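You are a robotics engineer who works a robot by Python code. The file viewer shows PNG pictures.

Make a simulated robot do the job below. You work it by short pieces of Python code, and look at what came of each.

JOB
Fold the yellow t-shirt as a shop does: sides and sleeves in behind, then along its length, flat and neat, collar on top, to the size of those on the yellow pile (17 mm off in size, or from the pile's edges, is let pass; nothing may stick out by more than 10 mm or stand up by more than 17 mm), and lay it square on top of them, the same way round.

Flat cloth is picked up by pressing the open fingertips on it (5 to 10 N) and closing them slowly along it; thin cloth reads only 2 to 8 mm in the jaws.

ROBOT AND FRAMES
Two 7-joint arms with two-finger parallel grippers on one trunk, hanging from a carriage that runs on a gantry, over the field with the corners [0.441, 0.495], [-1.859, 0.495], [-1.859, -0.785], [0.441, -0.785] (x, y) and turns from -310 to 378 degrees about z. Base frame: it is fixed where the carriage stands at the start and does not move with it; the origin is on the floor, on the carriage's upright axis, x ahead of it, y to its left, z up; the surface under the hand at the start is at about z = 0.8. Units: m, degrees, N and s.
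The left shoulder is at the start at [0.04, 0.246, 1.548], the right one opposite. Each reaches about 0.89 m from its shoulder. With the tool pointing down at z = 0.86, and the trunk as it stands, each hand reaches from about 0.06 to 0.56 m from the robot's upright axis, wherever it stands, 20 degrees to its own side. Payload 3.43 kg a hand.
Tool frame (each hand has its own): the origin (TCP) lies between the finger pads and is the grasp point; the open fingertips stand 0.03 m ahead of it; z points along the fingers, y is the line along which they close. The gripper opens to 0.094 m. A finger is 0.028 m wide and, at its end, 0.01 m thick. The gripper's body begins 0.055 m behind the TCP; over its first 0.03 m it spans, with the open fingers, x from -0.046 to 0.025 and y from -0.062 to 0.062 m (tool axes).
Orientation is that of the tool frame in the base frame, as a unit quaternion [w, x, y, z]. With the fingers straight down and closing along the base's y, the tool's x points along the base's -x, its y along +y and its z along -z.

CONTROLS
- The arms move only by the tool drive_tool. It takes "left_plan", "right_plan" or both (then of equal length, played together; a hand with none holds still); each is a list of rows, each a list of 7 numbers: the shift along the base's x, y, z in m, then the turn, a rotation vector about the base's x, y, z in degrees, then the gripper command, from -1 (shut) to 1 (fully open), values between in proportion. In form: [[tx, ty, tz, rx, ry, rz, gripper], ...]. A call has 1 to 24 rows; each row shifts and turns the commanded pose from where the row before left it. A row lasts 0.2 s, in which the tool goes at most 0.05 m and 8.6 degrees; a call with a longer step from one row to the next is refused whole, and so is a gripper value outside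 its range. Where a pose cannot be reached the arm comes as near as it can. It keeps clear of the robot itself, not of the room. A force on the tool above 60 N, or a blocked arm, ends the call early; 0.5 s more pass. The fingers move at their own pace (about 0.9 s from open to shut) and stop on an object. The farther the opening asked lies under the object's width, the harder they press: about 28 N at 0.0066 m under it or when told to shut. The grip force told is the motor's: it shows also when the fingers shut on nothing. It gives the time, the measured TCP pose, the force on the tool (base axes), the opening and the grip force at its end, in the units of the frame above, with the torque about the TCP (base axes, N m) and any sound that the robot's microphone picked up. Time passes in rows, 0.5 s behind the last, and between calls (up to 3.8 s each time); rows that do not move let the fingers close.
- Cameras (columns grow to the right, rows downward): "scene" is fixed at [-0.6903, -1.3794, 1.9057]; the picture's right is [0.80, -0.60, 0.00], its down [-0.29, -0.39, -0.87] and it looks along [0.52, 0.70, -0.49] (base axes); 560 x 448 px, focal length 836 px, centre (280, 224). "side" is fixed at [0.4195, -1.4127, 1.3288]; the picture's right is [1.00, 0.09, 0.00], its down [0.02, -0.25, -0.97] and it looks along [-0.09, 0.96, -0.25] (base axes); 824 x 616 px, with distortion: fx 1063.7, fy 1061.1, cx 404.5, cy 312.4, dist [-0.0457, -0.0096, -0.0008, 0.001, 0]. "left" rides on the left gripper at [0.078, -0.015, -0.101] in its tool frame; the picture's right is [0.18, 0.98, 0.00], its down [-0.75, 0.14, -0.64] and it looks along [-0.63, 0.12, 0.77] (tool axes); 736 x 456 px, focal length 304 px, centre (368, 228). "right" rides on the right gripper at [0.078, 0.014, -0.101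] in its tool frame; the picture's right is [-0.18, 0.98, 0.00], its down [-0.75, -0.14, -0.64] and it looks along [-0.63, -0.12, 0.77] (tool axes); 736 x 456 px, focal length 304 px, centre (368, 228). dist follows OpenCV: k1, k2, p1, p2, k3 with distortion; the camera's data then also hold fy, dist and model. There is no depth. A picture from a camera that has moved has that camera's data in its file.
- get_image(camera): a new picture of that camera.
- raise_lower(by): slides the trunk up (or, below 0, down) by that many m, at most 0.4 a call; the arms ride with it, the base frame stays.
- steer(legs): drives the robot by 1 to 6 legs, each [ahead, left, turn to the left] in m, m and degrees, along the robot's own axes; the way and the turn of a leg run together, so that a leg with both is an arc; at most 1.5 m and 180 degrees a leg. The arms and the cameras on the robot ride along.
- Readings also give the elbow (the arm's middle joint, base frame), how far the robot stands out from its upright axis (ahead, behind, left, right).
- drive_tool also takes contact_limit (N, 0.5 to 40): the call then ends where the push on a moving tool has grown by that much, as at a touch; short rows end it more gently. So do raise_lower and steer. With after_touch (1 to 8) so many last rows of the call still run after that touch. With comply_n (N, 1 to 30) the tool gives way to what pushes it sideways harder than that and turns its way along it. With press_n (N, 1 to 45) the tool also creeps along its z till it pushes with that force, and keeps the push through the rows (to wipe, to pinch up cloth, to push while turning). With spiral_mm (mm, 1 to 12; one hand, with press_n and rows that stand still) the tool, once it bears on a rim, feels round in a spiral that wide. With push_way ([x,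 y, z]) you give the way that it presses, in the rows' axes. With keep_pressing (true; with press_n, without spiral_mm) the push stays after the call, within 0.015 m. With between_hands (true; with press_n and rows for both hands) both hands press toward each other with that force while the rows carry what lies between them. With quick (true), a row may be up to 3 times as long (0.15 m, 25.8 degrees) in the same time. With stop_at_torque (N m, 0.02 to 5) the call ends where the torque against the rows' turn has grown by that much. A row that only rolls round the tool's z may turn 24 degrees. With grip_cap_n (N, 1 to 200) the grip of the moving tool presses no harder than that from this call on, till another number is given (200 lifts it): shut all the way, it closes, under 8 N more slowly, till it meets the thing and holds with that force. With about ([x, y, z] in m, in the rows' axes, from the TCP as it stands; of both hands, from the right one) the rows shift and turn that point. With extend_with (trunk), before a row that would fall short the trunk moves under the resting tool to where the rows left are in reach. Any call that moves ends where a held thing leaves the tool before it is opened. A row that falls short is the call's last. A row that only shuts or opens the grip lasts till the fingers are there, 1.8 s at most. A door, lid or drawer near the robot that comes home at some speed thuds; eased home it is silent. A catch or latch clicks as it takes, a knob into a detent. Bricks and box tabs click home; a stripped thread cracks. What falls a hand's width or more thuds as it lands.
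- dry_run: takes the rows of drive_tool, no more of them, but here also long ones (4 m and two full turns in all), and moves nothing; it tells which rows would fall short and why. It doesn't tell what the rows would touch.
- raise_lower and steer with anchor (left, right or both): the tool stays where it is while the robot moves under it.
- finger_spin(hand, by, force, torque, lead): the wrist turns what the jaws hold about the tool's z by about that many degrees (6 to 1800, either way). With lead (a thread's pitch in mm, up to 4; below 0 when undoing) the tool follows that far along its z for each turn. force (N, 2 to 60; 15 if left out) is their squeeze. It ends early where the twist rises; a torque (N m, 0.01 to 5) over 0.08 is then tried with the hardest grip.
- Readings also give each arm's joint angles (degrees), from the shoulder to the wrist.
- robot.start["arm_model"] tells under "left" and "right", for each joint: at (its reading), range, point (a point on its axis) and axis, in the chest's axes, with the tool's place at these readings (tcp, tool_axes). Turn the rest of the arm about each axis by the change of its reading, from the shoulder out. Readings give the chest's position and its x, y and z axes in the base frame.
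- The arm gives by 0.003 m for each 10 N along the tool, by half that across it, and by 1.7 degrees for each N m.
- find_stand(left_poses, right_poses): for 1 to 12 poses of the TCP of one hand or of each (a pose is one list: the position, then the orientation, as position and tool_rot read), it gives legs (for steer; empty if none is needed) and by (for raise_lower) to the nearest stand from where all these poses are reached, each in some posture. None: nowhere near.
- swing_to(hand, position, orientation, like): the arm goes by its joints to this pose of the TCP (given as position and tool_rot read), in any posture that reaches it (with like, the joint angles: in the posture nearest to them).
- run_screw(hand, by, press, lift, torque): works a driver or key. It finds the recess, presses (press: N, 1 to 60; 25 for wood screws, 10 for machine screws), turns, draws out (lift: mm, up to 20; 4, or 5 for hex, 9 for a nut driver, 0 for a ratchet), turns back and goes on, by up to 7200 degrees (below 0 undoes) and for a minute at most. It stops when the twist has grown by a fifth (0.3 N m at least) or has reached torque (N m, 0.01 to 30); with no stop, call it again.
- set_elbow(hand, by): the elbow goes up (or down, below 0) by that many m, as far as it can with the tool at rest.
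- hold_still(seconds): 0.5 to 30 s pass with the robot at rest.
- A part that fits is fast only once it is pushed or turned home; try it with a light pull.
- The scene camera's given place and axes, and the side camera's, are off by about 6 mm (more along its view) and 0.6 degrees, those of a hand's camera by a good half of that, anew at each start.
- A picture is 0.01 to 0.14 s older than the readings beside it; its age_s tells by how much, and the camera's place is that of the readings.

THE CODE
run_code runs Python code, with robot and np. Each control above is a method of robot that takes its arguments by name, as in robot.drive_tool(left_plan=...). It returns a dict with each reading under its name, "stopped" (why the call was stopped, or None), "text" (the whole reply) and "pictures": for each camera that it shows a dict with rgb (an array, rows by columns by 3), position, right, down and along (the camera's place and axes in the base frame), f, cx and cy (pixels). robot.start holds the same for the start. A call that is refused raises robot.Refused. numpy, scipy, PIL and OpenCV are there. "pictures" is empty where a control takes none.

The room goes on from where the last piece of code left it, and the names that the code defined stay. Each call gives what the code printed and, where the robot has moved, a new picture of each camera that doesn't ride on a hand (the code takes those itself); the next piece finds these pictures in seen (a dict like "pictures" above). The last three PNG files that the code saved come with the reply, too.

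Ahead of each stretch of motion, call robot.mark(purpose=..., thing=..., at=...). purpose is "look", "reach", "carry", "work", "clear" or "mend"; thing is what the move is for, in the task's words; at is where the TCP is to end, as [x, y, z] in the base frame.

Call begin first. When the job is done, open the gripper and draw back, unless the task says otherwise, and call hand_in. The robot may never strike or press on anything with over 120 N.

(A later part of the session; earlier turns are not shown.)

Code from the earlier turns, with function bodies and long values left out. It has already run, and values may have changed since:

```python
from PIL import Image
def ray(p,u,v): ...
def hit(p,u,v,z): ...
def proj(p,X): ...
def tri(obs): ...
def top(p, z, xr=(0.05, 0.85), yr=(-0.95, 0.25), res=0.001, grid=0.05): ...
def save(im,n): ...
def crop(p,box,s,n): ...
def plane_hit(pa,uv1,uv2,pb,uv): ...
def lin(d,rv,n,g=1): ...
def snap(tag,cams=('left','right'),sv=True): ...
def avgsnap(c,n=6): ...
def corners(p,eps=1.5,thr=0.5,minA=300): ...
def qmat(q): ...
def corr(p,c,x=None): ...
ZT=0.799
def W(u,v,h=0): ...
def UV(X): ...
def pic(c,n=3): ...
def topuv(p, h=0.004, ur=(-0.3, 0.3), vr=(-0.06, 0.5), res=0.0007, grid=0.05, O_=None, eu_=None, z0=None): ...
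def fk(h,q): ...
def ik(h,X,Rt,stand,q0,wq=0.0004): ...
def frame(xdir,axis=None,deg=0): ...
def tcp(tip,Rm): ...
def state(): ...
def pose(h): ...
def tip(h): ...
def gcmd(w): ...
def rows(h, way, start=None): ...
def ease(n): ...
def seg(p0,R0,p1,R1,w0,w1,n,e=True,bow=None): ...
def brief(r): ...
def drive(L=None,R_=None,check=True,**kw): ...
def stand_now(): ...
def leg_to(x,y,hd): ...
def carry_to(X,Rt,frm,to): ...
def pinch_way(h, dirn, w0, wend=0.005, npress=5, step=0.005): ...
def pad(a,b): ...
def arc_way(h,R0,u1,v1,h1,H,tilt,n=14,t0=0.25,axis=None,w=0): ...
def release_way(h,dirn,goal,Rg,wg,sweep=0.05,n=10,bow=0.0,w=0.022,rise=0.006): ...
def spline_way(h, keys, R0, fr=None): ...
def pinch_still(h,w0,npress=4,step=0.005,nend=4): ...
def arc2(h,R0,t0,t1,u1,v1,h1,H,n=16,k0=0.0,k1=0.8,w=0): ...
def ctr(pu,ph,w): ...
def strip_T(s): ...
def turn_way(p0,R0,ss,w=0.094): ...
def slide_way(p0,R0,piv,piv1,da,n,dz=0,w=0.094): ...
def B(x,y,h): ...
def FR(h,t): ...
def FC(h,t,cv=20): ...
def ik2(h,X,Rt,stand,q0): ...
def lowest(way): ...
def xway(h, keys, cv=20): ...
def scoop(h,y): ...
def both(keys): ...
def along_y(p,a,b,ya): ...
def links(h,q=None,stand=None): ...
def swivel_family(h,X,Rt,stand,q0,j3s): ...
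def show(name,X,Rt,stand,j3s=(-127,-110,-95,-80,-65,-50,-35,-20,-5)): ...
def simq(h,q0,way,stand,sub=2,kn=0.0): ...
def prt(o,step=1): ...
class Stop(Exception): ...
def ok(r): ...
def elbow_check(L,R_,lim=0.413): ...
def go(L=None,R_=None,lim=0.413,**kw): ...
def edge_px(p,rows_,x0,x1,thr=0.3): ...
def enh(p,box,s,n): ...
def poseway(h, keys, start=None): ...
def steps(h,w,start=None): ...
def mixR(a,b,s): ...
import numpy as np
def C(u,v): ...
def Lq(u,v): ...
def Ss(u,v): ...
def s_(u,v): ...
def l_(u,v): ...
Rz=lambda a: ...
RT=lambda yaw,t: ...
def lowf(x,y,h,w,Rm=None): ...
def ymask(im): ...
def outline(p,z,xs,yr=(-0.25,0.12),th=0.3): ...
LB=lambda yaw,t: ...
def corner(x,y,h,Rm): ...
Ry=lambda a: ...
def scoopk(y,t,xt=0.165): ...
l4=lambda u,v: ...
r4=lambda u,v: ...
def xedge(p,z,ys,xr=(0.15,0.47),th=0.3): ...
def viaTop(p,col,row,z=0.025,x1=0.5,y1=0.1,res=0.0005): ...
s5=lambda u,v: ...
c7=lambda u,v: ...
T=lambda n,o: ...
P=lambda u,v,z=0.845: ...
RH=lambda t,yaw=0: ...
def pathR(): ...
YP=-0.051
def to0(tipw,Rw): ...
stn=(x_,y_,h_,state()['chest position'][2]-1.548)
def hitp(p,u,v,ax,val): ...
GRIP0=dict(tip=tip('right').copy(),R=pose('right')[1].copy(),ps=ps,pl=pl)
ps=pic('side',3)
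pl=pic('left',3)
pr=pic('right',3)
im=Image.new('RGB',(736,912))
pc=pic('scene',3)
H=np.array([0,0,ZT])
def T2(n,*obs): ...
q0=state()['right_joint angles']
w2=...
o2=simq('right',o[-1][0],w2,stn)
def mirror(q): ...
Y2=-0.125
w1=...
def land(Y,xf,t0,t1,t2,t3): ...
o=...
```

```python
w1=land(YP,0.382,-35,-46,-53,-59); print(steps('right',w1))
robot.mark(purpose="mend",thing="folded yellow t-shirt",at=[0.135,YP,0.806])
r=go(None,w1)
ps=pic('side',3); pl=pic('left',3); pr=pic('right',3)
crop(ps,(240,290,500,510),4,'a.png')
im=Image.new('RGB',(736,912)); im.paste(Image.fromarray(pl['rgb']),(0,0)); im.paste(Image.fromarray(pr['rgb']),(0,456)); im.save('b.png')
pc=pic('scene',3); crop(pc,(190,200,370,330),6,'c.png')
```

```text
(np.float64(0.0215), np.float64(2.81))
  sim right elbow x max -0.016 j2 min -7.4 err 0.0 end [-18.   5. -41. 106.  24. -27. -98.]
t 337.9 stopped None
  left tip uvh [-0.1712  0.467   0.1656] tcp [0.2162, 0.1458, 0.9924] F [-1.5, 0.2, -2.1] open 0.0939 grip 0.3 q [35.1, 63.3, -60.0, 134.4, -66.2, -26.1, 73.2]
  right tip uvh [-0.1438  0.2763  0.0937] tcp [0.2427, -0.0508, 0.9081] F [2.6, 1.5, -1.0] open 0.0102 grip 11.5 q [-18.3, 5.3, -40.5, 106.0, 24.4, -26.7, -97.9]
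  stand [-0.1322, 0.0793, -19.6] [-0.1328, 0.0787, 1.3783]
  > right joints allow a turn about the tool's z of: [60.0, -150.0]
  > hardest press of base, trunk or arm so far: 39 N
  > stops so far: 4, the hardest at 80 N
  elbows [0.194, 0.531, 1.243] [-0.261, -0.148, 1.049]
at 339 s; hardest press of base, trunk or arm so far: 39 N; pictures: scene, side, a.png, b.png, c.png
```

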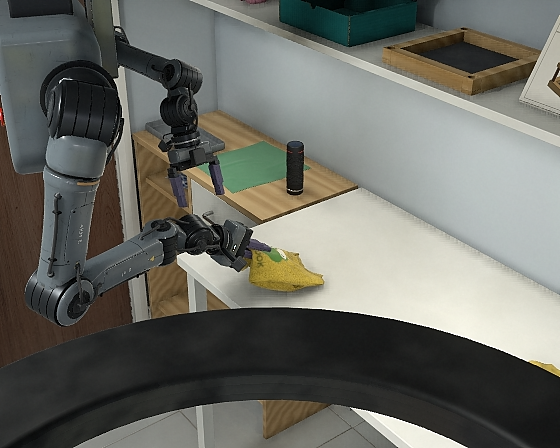

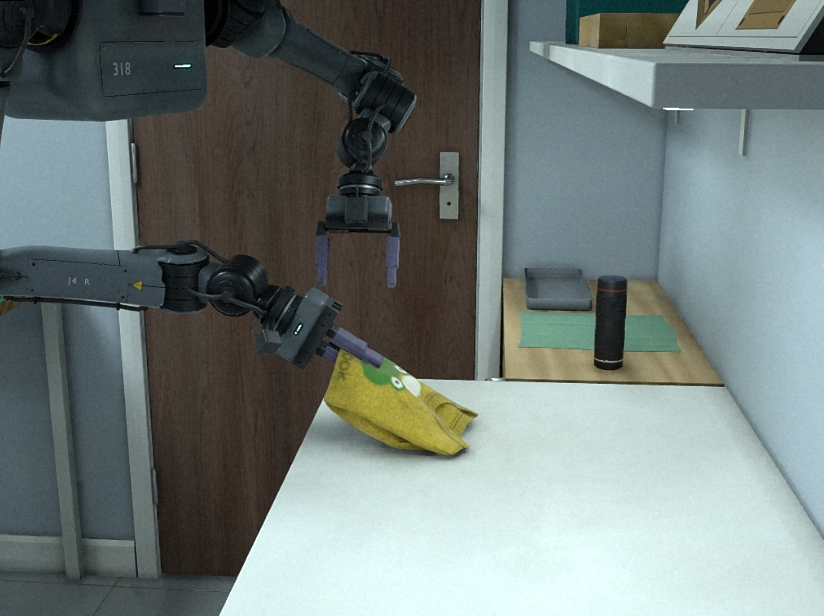

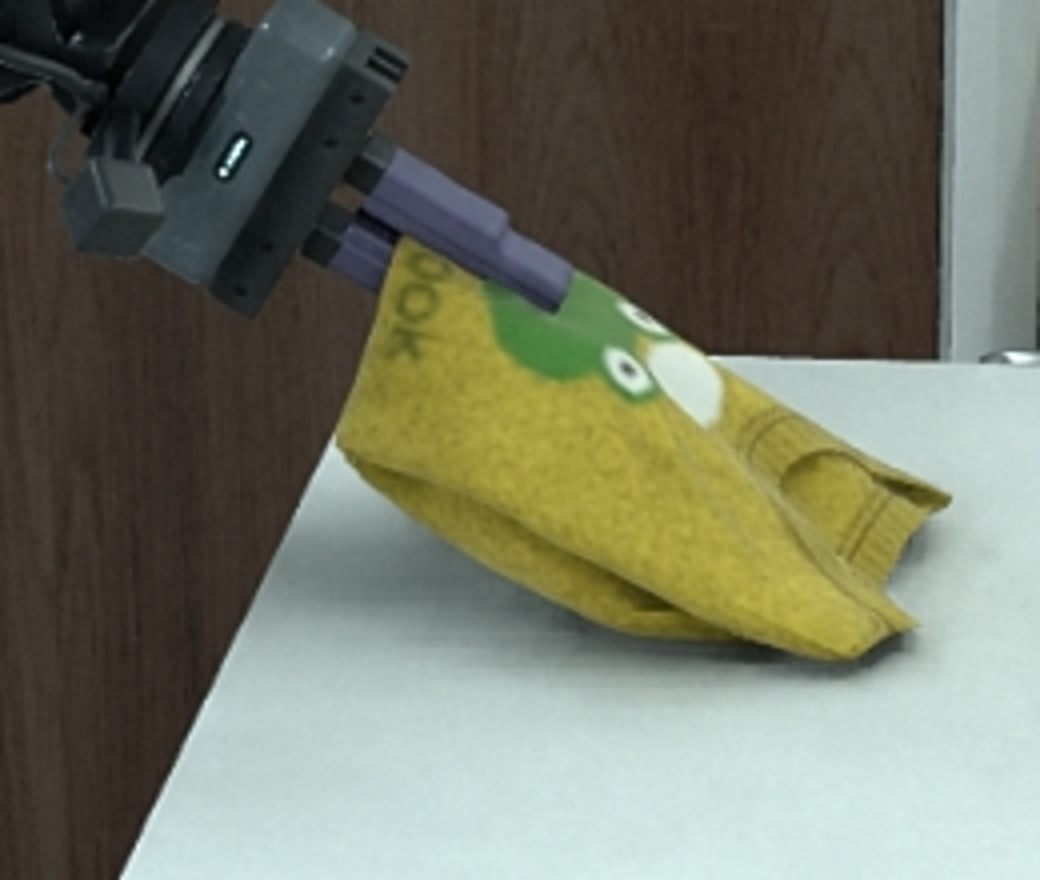

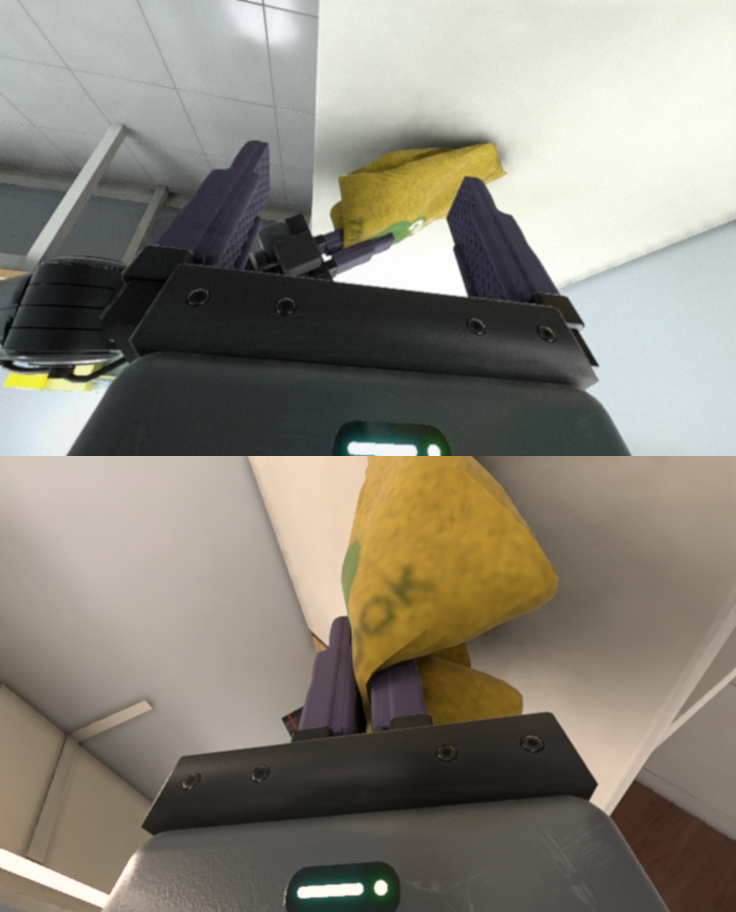

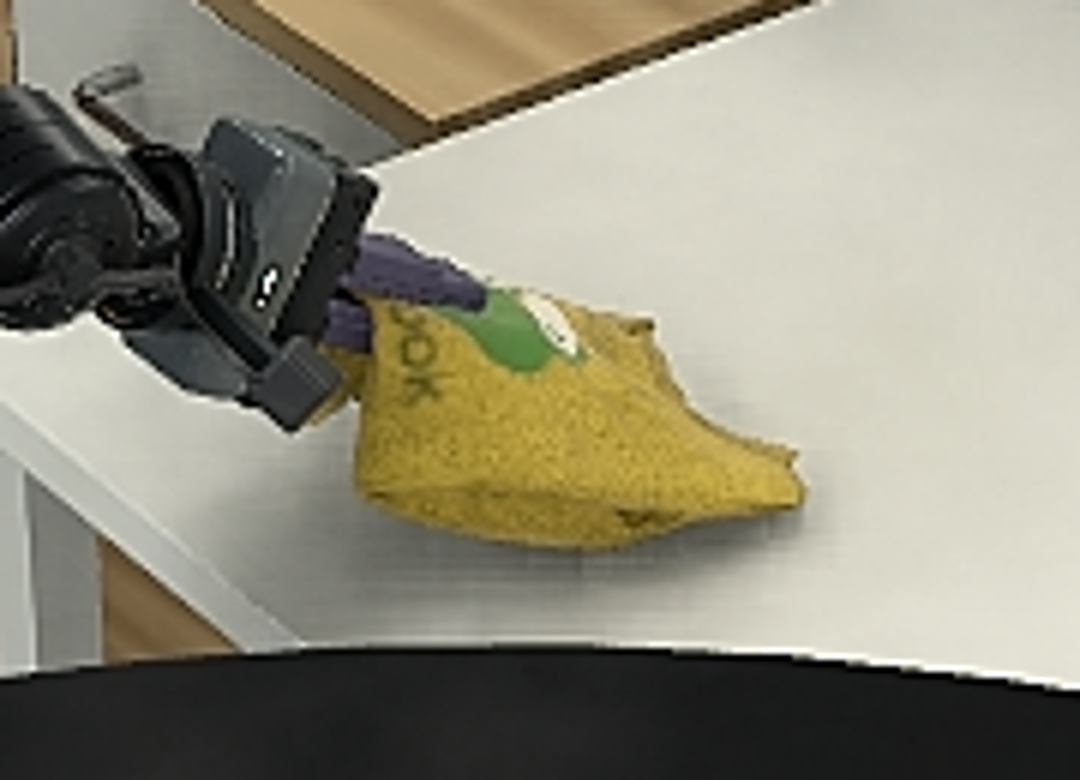

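```python
w2=poseway('right',[0.0,(3,B(0.228,YP,0.078),RH(-64),0),(6,B(0.195,YP,0.052),RH(-73),0),(9,B(0.172,YP,0.024),RH(-83),0),(12,B(0.160,YP,0.007),RH(-90),0)])
print(steps('right',w2),[(X+0.03*R[:,2]-H).round(3)[[0,2]].tolist() for X,R,w in w2[7:]])
r=go(None,w2)
ps=pic('side',3); pl=pic('left',3); pr=pic('right',3)
crop(ps,(200,330,460,510),4,'a.png')
im=Image.new('RGB',(736,912)); im.paste(Image.fromarray(pl['rgb']),(0,0)); im.paste(Image.fromarray(pr['rgb']),(0,456)); im.save('b.png')
pc=pic('scene',3); crop(pc,(160,220,340,330),6,'c.png')
```

```text
(np.float64(0.0158), np.float64(3.33)) [[0.178, 0.032], [0.172, 0.024], [0.167, 0.017], [0.163, 0.012], [0.16, 0.007]]
  sim right elbow x max -0.275 j2 min 6.8 err 0.0 end [-24.   7. -41.  73.  26.  40. -83.]
t 341.8 stopped None
  left tip uvh [-0.1715  0.4668  0.1655] tcp [0.2159, 0.1455, 0.9923] F [-0.7, 0.5, -1.2] open 0.0939 grip 0.1 q [35.1, 63.3, -60.0, 134.4, -66.2, -26.1, 73.2]
  right tip uvh [-0.2515  0.2901  0.0071] tcp [0.1299, -0.0516, 0.8062] F [1.5, 4.9, -0.4] open 0.0102 grip 12.3 q [-23.4, 7.5, -41.1, 73.0, 26.7, 39.7, -82.6]
  stand [-0.1322, 0.0793, -19.6] [-0.133, 0.0787, 1.3783]
  > right joints allow a turn about the tool's z of: [150.0, -130.0]
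  > hardest press of base, trunk or arm so far: 39 N
  > stops so far: 4, the hardest at 80 N
  elbows [0.194, 0.531, 1.243] [-0.293, -0.151, 1.058]
at 344 s; hardest press of base, trunk or arm so far: 39 N; pictures: scene, side, a.png, b.png, c.png
```

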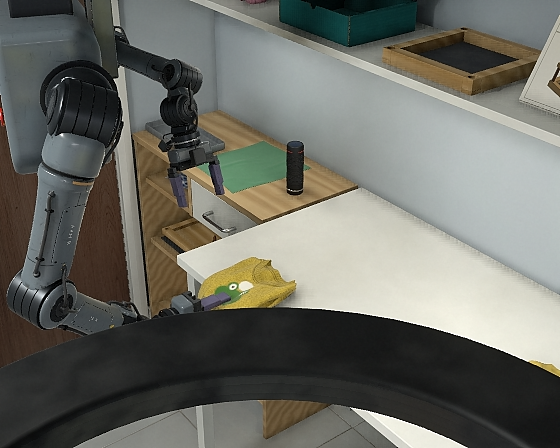

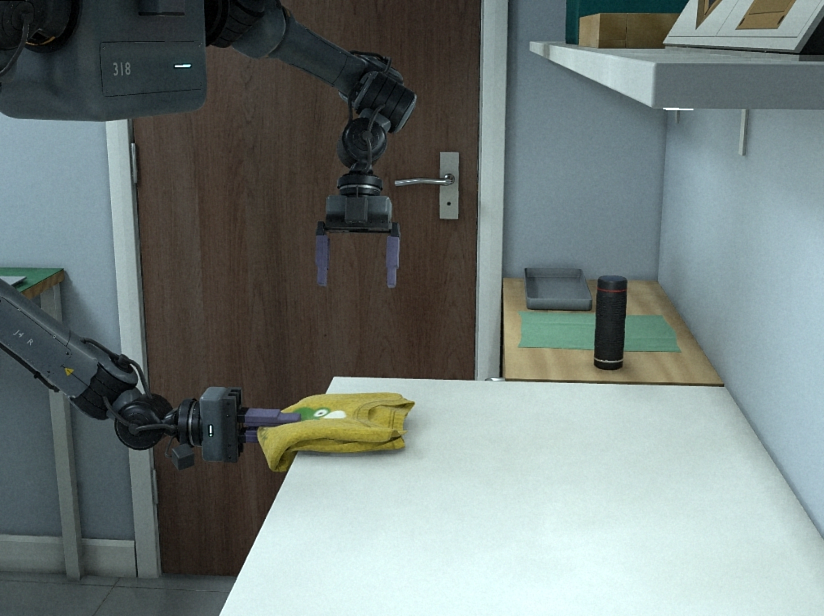

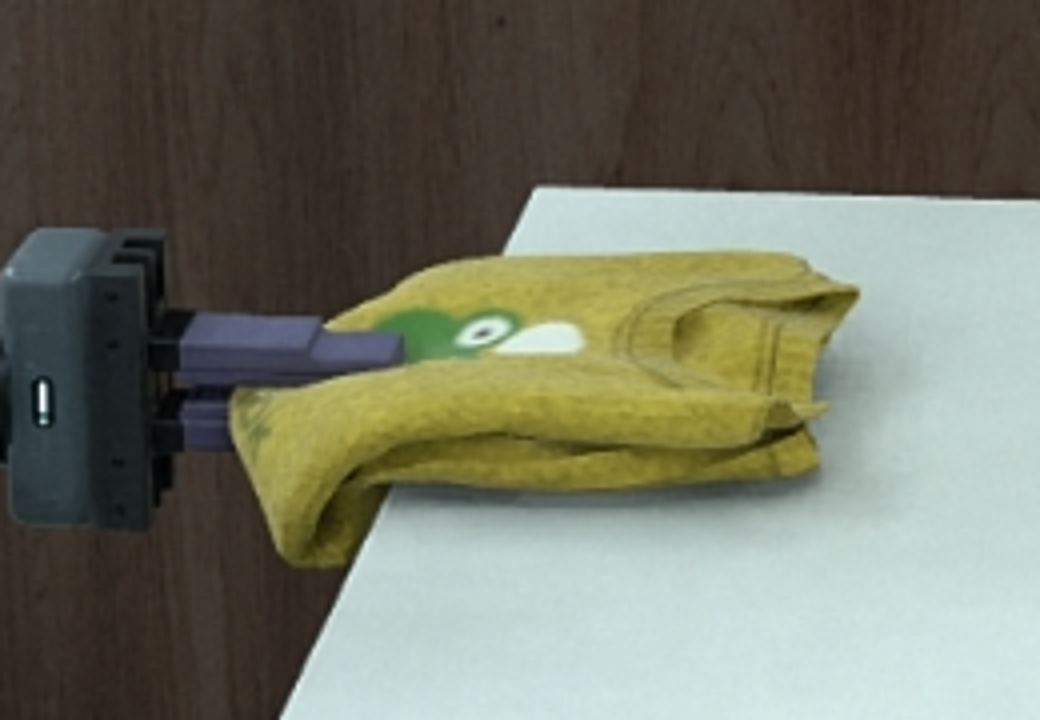

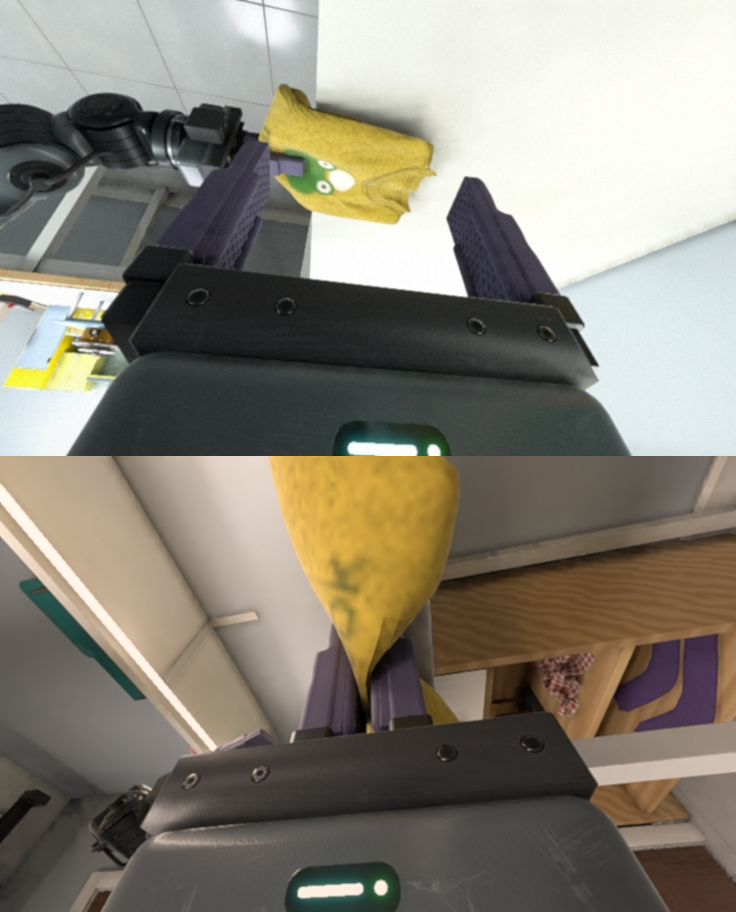

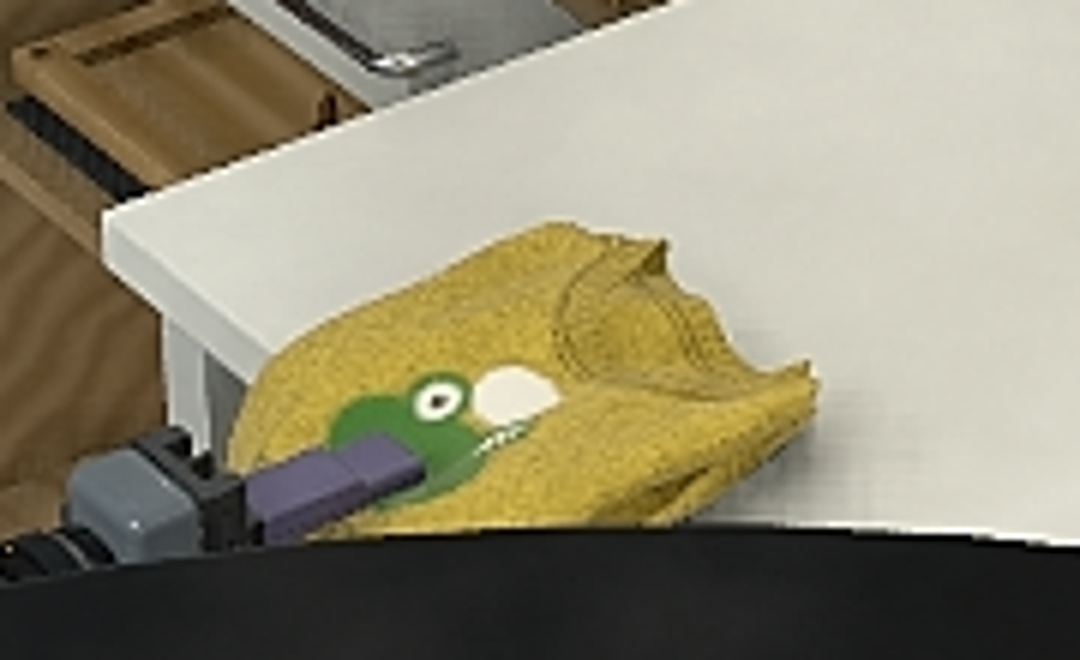

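```python
pl=pic('left',5); ps=pic('side',6); pc=pic('scene',6)
crop(pl,(245,70,455,240),5,'a.png')
a=Image.fromarray(GRIP0['ps']['rgb']).crop((245,380,430,480)).resize((1110,600),Image.BICUBIC); b=Image.fromarray(ps['rgb']).crop((245,380,430,480)).resize((1110,600),Image.BICUBIC)
im=Image.new('RGB',(1110,1200)); im.paste(a,(0,0)); im.paste(b,(0,600)); im.save('b.png')
print(outline(pl,ZT+0.012,np.arange(0.18,0.32,0.02),yr=(-0.22,0.1)))
save(top(pl,ZT+0.02,(0.08,0.36),(-0.19,0.09),0.0003),'c.png')
```

```text
[(np.float64(0.18), np.float64(-0.164), np.float64(0.0365)), (np.float64(0.2), np.float64(-0.168), np.float64(0.036)), (np.float64(0.22), np.float64(-0.1695), np.float64(0.0325)), (np.float64(0.24), np.float64(-0.1695), np.float64(0.029)), (np.float64(0.26), np.float64(-0.17), np.float64(0.0265)), (np.float64(0.28), np.float64(-0.1705), np.float64(0.0235)), (np.float64(0.3), np.float64(-0.17), np.float64(0.0175)), (np.float64(0.32), np.float64(-0.0335), np.float64(-0.027))]
at 350 s; hardest press of base, trunk or arm so far: 39 N; pictures: a.png, b.png, c.png
```

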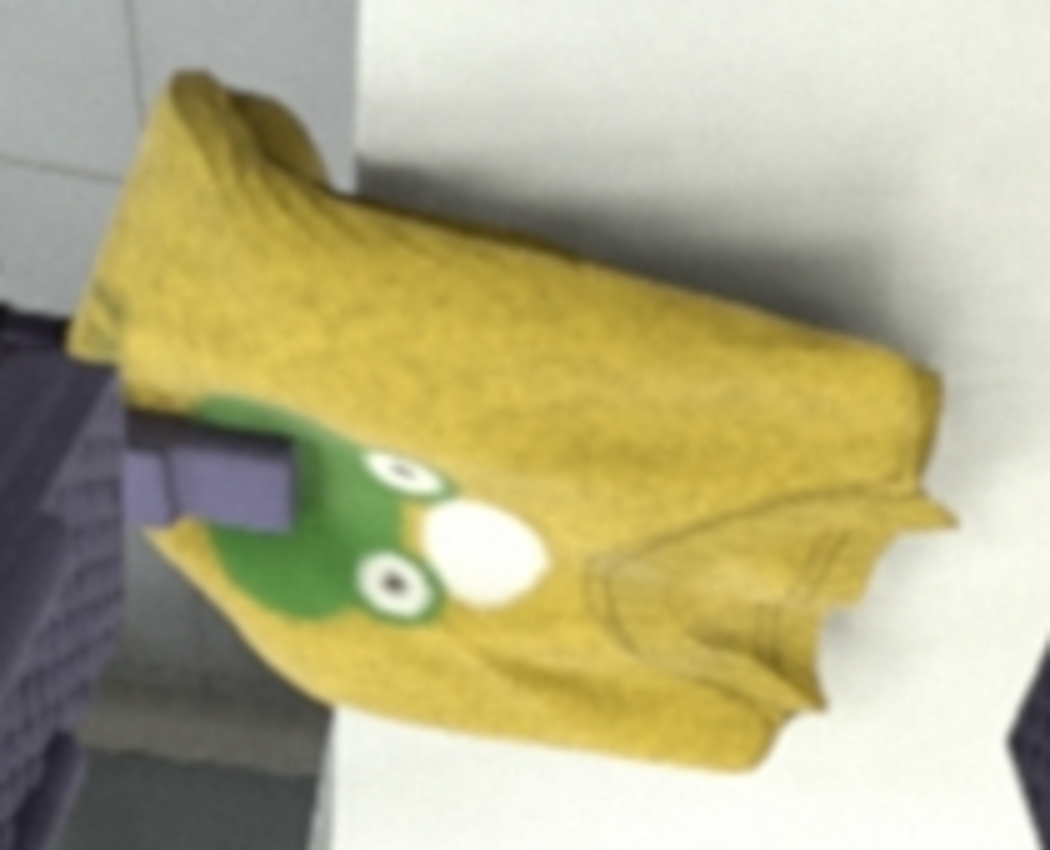

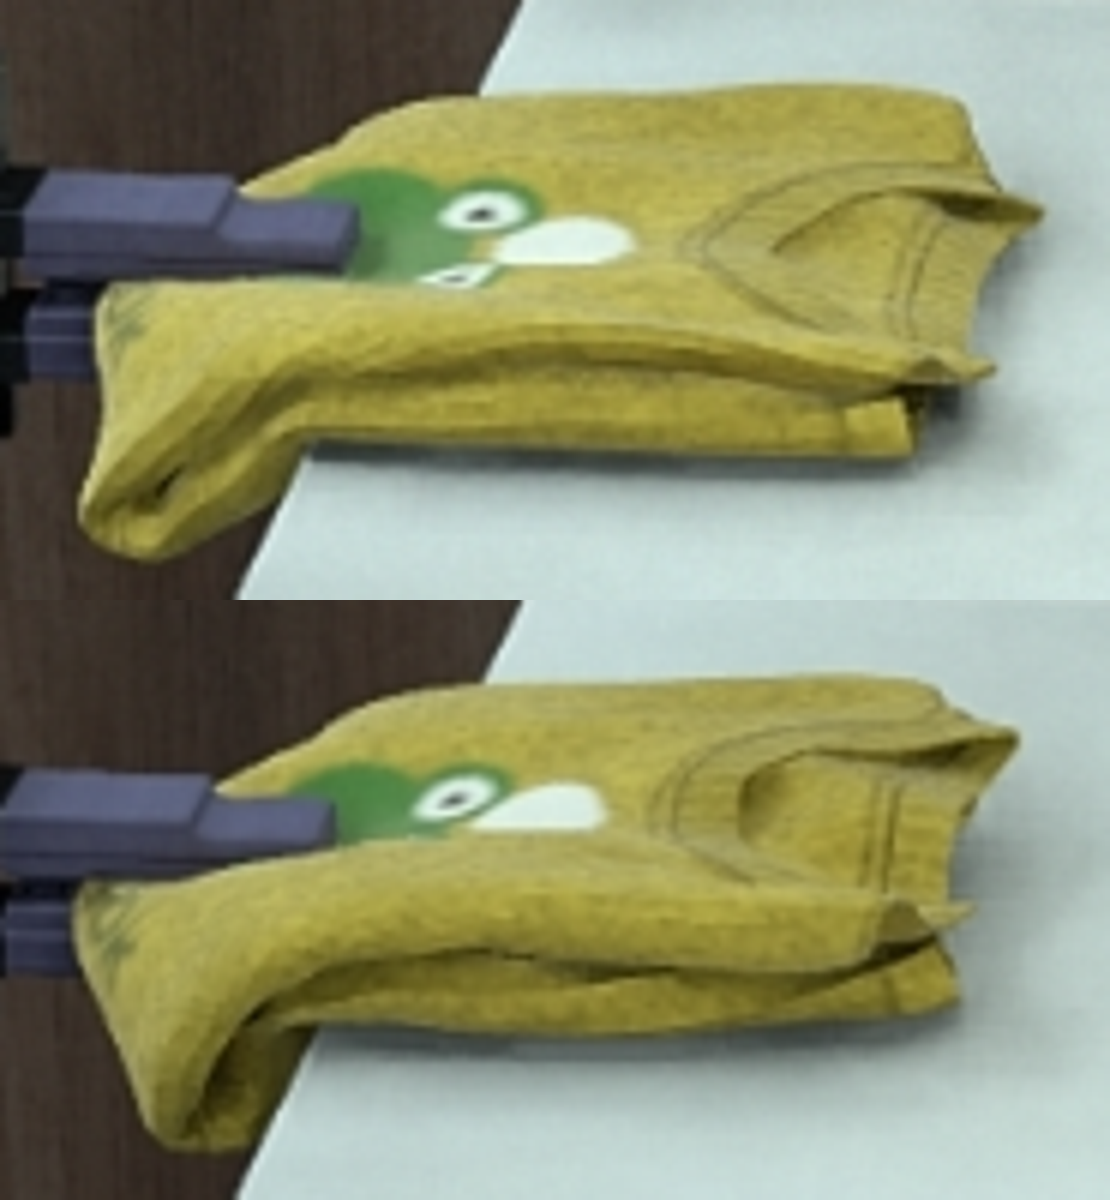

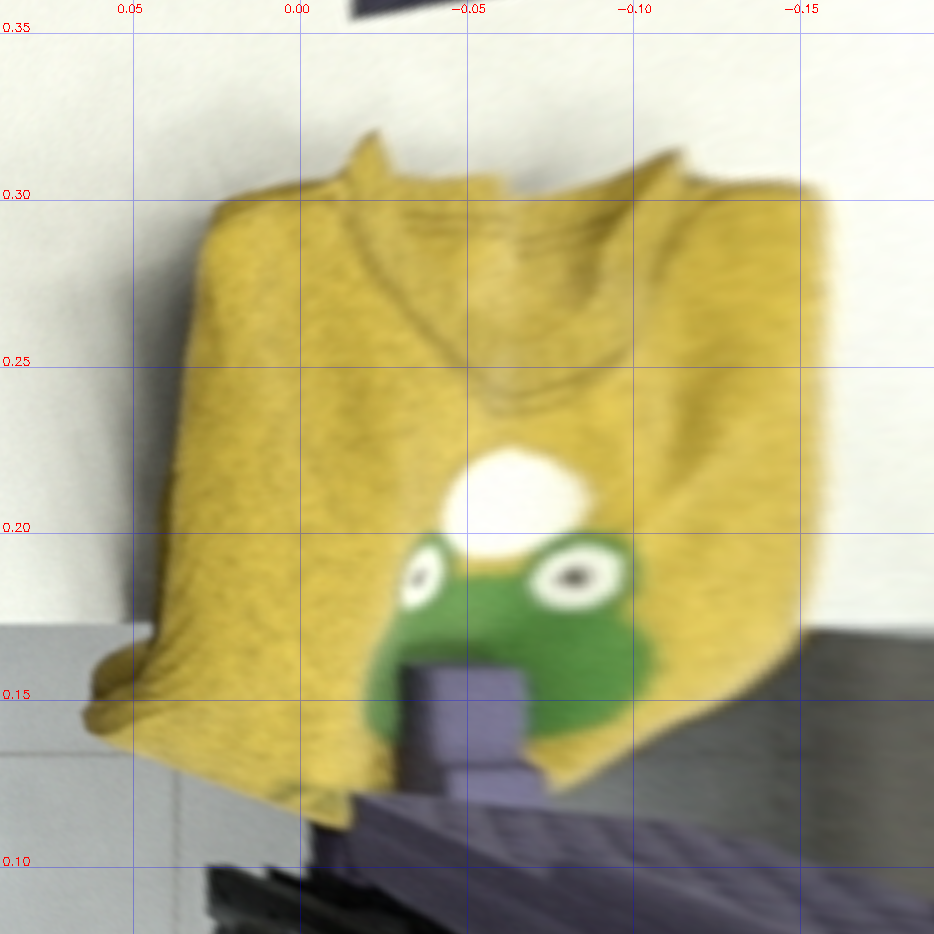

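```python
def onsphere(p,u,v,C,d):
    o=np.array(p['position']); r_=ray(p,u,v); r_=r_[1] if isinstance(r_,tuple) else r_; r_=r_/np.linalg.norm(r_)
    b=(C-o)@r_; q=b*b-(C-o)@(C-o)+d*d
    return [(o+r_*(b+s*np.sqrt(max(q,0)))-H).round(4) for s in(-1,1)]
C=B(0.108,YP,0.007)
for d in (0.08,0.088): print('L corner',onsphere(pl,283,85,C,d),' R',onsphere(ps,274,469,C,d))
T2('R corner',(ps,273,467),(pr,452,20))
for z in (-0.02,-0.03,-0.04): print(z,(hit(pl,283,85,ZT+z)-H).round(3),(hit(pl,302,92,ZT+z)-H).round(3))
print('fold edge L',[(hit(pl,259,141,ZT+z)-H).round(3) for z in (0.01,0.015)])
tl=tip('left'); Rl_=pose('left')[1]
for cv in (30,35,40):
    Rs=FC('left',-90,cv); dv=Rs[:,2]
    P1=B(0.158,0.003,-0.012); P0=P1-dv*0.085
    wL=poseway('left',[0.094,(6,B(0.145,0.135,0.135),mixR(Rl_,Rs,0.35),0.094),(12,P0+[-0.005,0.025,0.055],mixR(Rl_,Rs,0.8),0.094),(16,P0,Rs,0.094),(20,P1,Rs,0.094),(24,P1+[0,0.005,0.02],Rs,0.01)])
    o=simq('left',state()['left_joint angles'],wL,stn); print(cv,steps('left',wL),P0-H); prt(o,4)
    s=wL[-1][:2]; w=poseway('left',[0,(6,B(0.24,0.008,0.22),FC('left',-60,cv),0),(9,B(0.30,0.008,0.2),FC('left',-55,cv),0),(15,B(0.16,0.008,0.074),FC('left',-75,cv),0)],start=s)
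    prt(simq('left',o[-1][0],w,stn),3)
```

```text
L corner [array([ 0.1274,  0.0093, -0.0468]), array([ 0.1274,  0.0093, -0.0468])]  R [array([ 0.1389, -0.1158, -0.0283]), array([ 0.1191, -0.0246, -0.0677])]
L corner [array([ 0.1328,  0.0272, -0.0248]), array([ 0.122 , -0.0086, -0.0689])]  R [array([ 0.1412, -0.1265, -0.0237]), array([ 0.1167, -0.0139, -0.0723])]
R corner [ 0.1368 -0.1143 -0.0285] [np.float64(1.7), np.float64(8.6)]
-0.02 [ 0.134  0.031 -0.02 ] [ 0.154  0.027 -0.02 ]
-0.03 [ 0.132  0.023 -0.03 ] [ 0.152  0.019 -0.03 ]
-0.04 [ 0.129  0.015 -0.04 ] [ 0.15  0.01 -0.04]
fold edge L [array([ 0.109, -0.027,  0.01 ]), array([ 0.11 , -0.021,  0.015])]
30 (np.float64(0.0288), np.float64(6.77)) [ 0.0844  0.0455 -0.012 ]
    [ 32.  64. -61. 138. -62. -35.  71.] 0.0 [0.185 0.538 1.241]
    [-42.  40. -27. 144.   9. -56. -38.] 0.0 [-0.091  0.547  1.162]
    [-53.  24. -40. 125.  35.  -8. -78.] 0.0 [-0.194  0.49   1.166]
    [-42.  11. -44.  89.  39.  31. -79.] 0.0 [-0.194  0.406  1.113]
    [-31.  -1. -39.  63.  40.  53. -77.] 0.0 [-0.164  0.326  1.076]
    [-24.  -1. -39.  63.  38.  47. -78.] 0.0 [-0.131  0.31   1.06 ]
    [-26.   1. -41.  69.  38.  43. -79.] 0.0 [-0.138  0.33   1.064]
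    [-32.   9. -44.  91.  37.  27. -85.] 0.0 [-0.151  0.378  1.079]
    [-36.  14. -44. 126.  35.  -9. -94.] 0.0 [-0.16   0.412  1.095]
    [-28.  11. -37. 133.  31. -35. -89.] 0.0 [-0.125  0.386  1.07 ]
    [-24.  13. -33. 126.  24. -35. -80.] 0.0 [-0.097  0.389  1.062]
    [-30.  13. -39. 115.  29.  -8. -84.] 0.0 [-0.132  0.402  1.078]
    [-35.  10. -44. 100.  34.  15. -85.] 0.0 [-0.165  0.393  1.09 ]
35 (np.float64(0.0288), np.float64(6.8)) [ 0.0884  0.0518 -0.012 ]
    [ 32.  65. -61. 138. -62. -34.  70.] 0.0 [0.184 0.539 1.242]
    [-11.  63. -64. 143.  26. -55. -22.] 0.0 [0.069 0.576 1.202]
    [-25.  43. -74. 124.  61. -15. -66.] 0.0 [-0.043  0.529  1.131]
    [-23.  24. -75.  86.  67.  17. -61.] 0.0 [-0.085  0.439  1.078]
    [-19.   7. -67.  54.  71.  37. -52.] 0.0 [-0.099  0.341  1.053]
    [-12.   6. -67.  55.  66.  32. -54.] 0.0 [-0.066  0.325  1.044]
    [-13.  11. -70.  63.  66.  28. -57.] 0.0 [-0.061  0.35   1.046]
    [-13.  21. -73.  88.  63.  14. -67.] 0.0 [-0.04   0.409  1.059]
    [-11.  33. -71. 125.  58. -16. -79.] 0.0 [-0.003  0.463  1.082]
    [ -4.  37. -64. 132.  48. -39. -67.] 0.0 [0.046 0.47  1.091]
    [ -0.  39. -61. 125.  39. -37. -55.] 0.0 [0.067 0.474 1.099]
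    [ -7.  33. -68. 113.  51. -15. -66.] 0.0 [0.017 0.457 1.08 ]
    [-14.  25. -74.  98.  60.   4. -68.] 0.0 [-0.037  0.43   1.066]
40 (np.float64(0.0288), np.float64(6.85)) [ 0.0929  0.0576 -0.012 ]
    [ 32.  65. -61. 138. -61. -34.  69.] 0.0 [0.184 0.54  1.243]
    [ -4.  66. -70. 143.  25. -53. -18.] 0.0 [0.088 0.578 1.215]
    [-20.  47. -79. 124.  60. -16. -62.] 0.0 [-0.012  0.537  1.138]
    [-19.  28. -80.  87.  67.  15. -59.] 0.0 [-0.056  0.455  1.08 ]
    [-16.  12. -73.  57.  71.  34. -50.] 0.0 [-0.076  0.364  1.051]
    [ -9.  11. -73.  57.  66.  29. -52.] 0.0 [-0.044  0.343  1.043]
    [-10.  15. -75.  65.  66.  26. -55.] 0.0 [-0.037  0.367  1.046]
    [ -9.  26. -79.  89.  62.  13. -64.] 0.0 [-0.012  0.423  1.062]
    [ -5.  39. -76. 126.  56. -16. -72.] 0.0 [0.034 0.481 1.096]
    [  3.  45. -69. 132.  43. -36. -54.] 0.0 [0.087 0.493 1.119]
    [  7.  46. -67. 125.  35. -34. -44.] 0.0 [0.103 0.493 1.125]
    [ -2.  38. -74. 113.  50. -14. -59.] 0.0 [0.052 0.472 1.094]
    [ -9.  29. -80.  98.  59.   3. -63.] 0.0 [-0.005  0.443  1.071]
at 350 s; hardest press of base, trunk or arm so far: 39 N; pictures: none, as the robot has not moved
```

```python
def handpts(X,Rm,w):
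    pts=np.array([[x,y,z] for x in(-.014,.014) for y in(-w/2-.012,-w/2,w/2,w/2+.012) for z in (0.03,0,-0.03)]+[[x,y,z] for x in(-.046,.025) for y in(-.062,0,.062) for z in (-0.055,-0.085,-0.115)]+[[0.1,y,-0.09] for y in(-.03,.03)])
    return X+pts@Rm.T
def tableclear(way,xe=0.171):
    out=[]
    for X,Rm,w in way:
        P=handpts(X,Rm,w); out.append(np.maximum(xe-P[:,0],P[:,2]-ZT).min())
    return np.round(out,3)
CVL=35; Rs=FC('left',-90,CVL); dv=Rs[:,2]
P1=B(0.157,-0.004,-0.053+0.046); P0=P1-dv*0.075
wL=poseway('left',[0.094,(5,B(0.165,0.14,0.125),mixR(Rl_,Rs,0.28),0.094),(11,P0+[0.0,0.045,0.055],mixR(Rl_,Rs,0.75),0.094),(15,P0,Rs,0.093),(17,P0+dv*0.04,Rs,0.092),(20,P1,Rs,0.092)])
print(steps('left',wL)); print(tableclear(wL)); prt(simq('left',state()['left_joint angles'],wL,stn),2)
PR=handpts(*pose('right'),0.01)
print([round(np.linalg.norm(handpts(*k)[:,None]-PR[None],axis=2).min(),3) for k in wL[10:]])
print(robot.dry_run(left_plan=rows('left',wL))['text'])
```

```text
(np.float64(0.0253), np.float64(7.11))
[0.148 0.136 0.123 0.109 0.095 0.078 0.068 0.076 0.084 0.088 0.086 0.075 0.059 0.062 0.067 0.054 0.035 0.023 0.013 0.006]
    [ 31.  65. -61. 137. -60. -34.  68.] 0.0 [0.182 0.541 1.243]
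    [ 20.  69. -66. 141. -36. -49.  45.] 0.0 [0.151 0.563 1.242]
    [  3.  67. -75. 140.  21. -53. -10.] 0.0 [0.104 0.574 1.218]
    [-11.  53. -81. 133.  58. -35. -52.] 0.0 [0.037 0.549 1.155]
    [-16.  42. -84. 118.  67. -16. -61.] 0.0 [-0.008  0.514  1.116]
    [-16.  32. -86. 100.  72.   0. -61.] 0.0 [-0.035  0.47   1.086]
    [-15.  22. -84.  78.  75.  13. -55.] 0.0 [-0.056  0.415  1.062]
    [-15.   7. -78.  51.  80.  29. -47.] 0.0 [-0.083  0.337  1.048]
    [-11.   7. -78.  52.  77.  26. -48.] 0.0 [-0.064  0.327  1.044]
    [ -9.   6. -77.  52.  74.  25. -49.] 0.0 [-0.052  0.318  1.041]
    [ -8.   6. -77.  51.  74.  24. -49.] 0.0 [-0.048  0.315  1.041]
[np.float64(0.08), np.float64(0.071), np.float64(0.059), np.float64(0.046), np.float64(0.036), np.float64(0.034), np.float64(0.035), np.float64(0.029), np.float64(0.025), np.float64(0.024)]
every row is in reach
at 354 s; hardest press of base, trunk or arm so far: 39 N; pictures: scene, side
```

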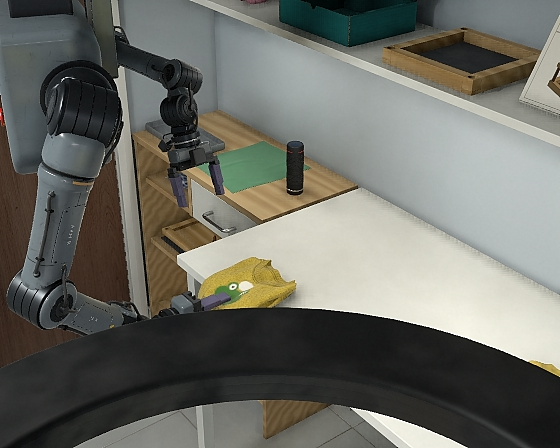

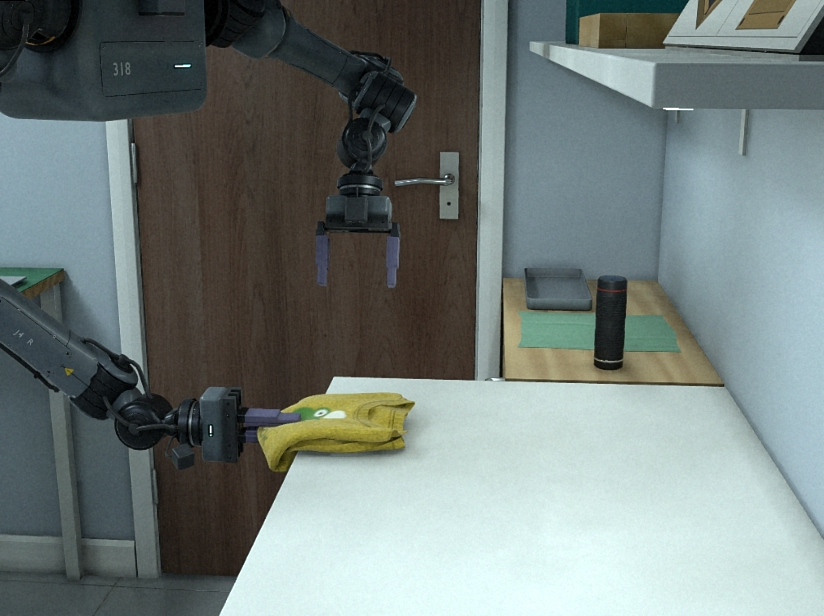

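```python
robot.mark(purpose="reach",thing="left corner of the folded yellow t-shirt",at=[0.134,0.024,0.806])
r=go(wL[:15],None)
ps=pic('side',3); pl=pic('left',3); pr=pic('right',3)
crop(ps,(200,330,460,510),4,'a.png')
im=Image.new('RGB',(736,912)); im.paste(Image.fromarray(pl['rgb']),(0,0)); im.paste(Image.fromarray(pr['rgb']),(0,456)); im.save('b.png')
crop(pl,(230,0,500,290),3,'c.png')
```

```text
sim left elbow x max 0.182 j2 min 7.5 err 0.0 end [-15.   7. -78.  51.  80.  29. -47.]
t 357.8 stopped None
  left tip uvh [-0.3027  0.3885 -0.0074] tcp [0.0717, 0.0568, 0.7915] F [-0.8, 0.7, 0.7] open 0.0939 grip 0.1 q [-19.8, 7.6, -66.3, 56.5, 69.8, 37.7, -54.1]
  right tip uvh [-0.2512  0.2902  0.007 ] tcp [0.1301, -0.0514, 0.8062] F [2.2, 6.6, -1.3] open 0.0102 grip 12.2 q [-23.4, 7.5, -41.2, 73.1, 26.6, 39.6, -82.6]
  stand [-0.1322, 0.0793, -19.6] [-0.1329, 0.0788, 1.3783]
  > left joints allow a turn about the tool's z of: [120.0, -280.0]
  > hardest press of base, trunk or arm so far: 39 N
  > stops so far: 4, the hardest at 80 N
  elbows [-0.103, 0.347, 1.054] [-0.293, -0.151, 1.058]
at 358 s; hardest press of base, trunk or arm so far: 39 N; pictures: scene, side, a.png, b.png, c.png
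```

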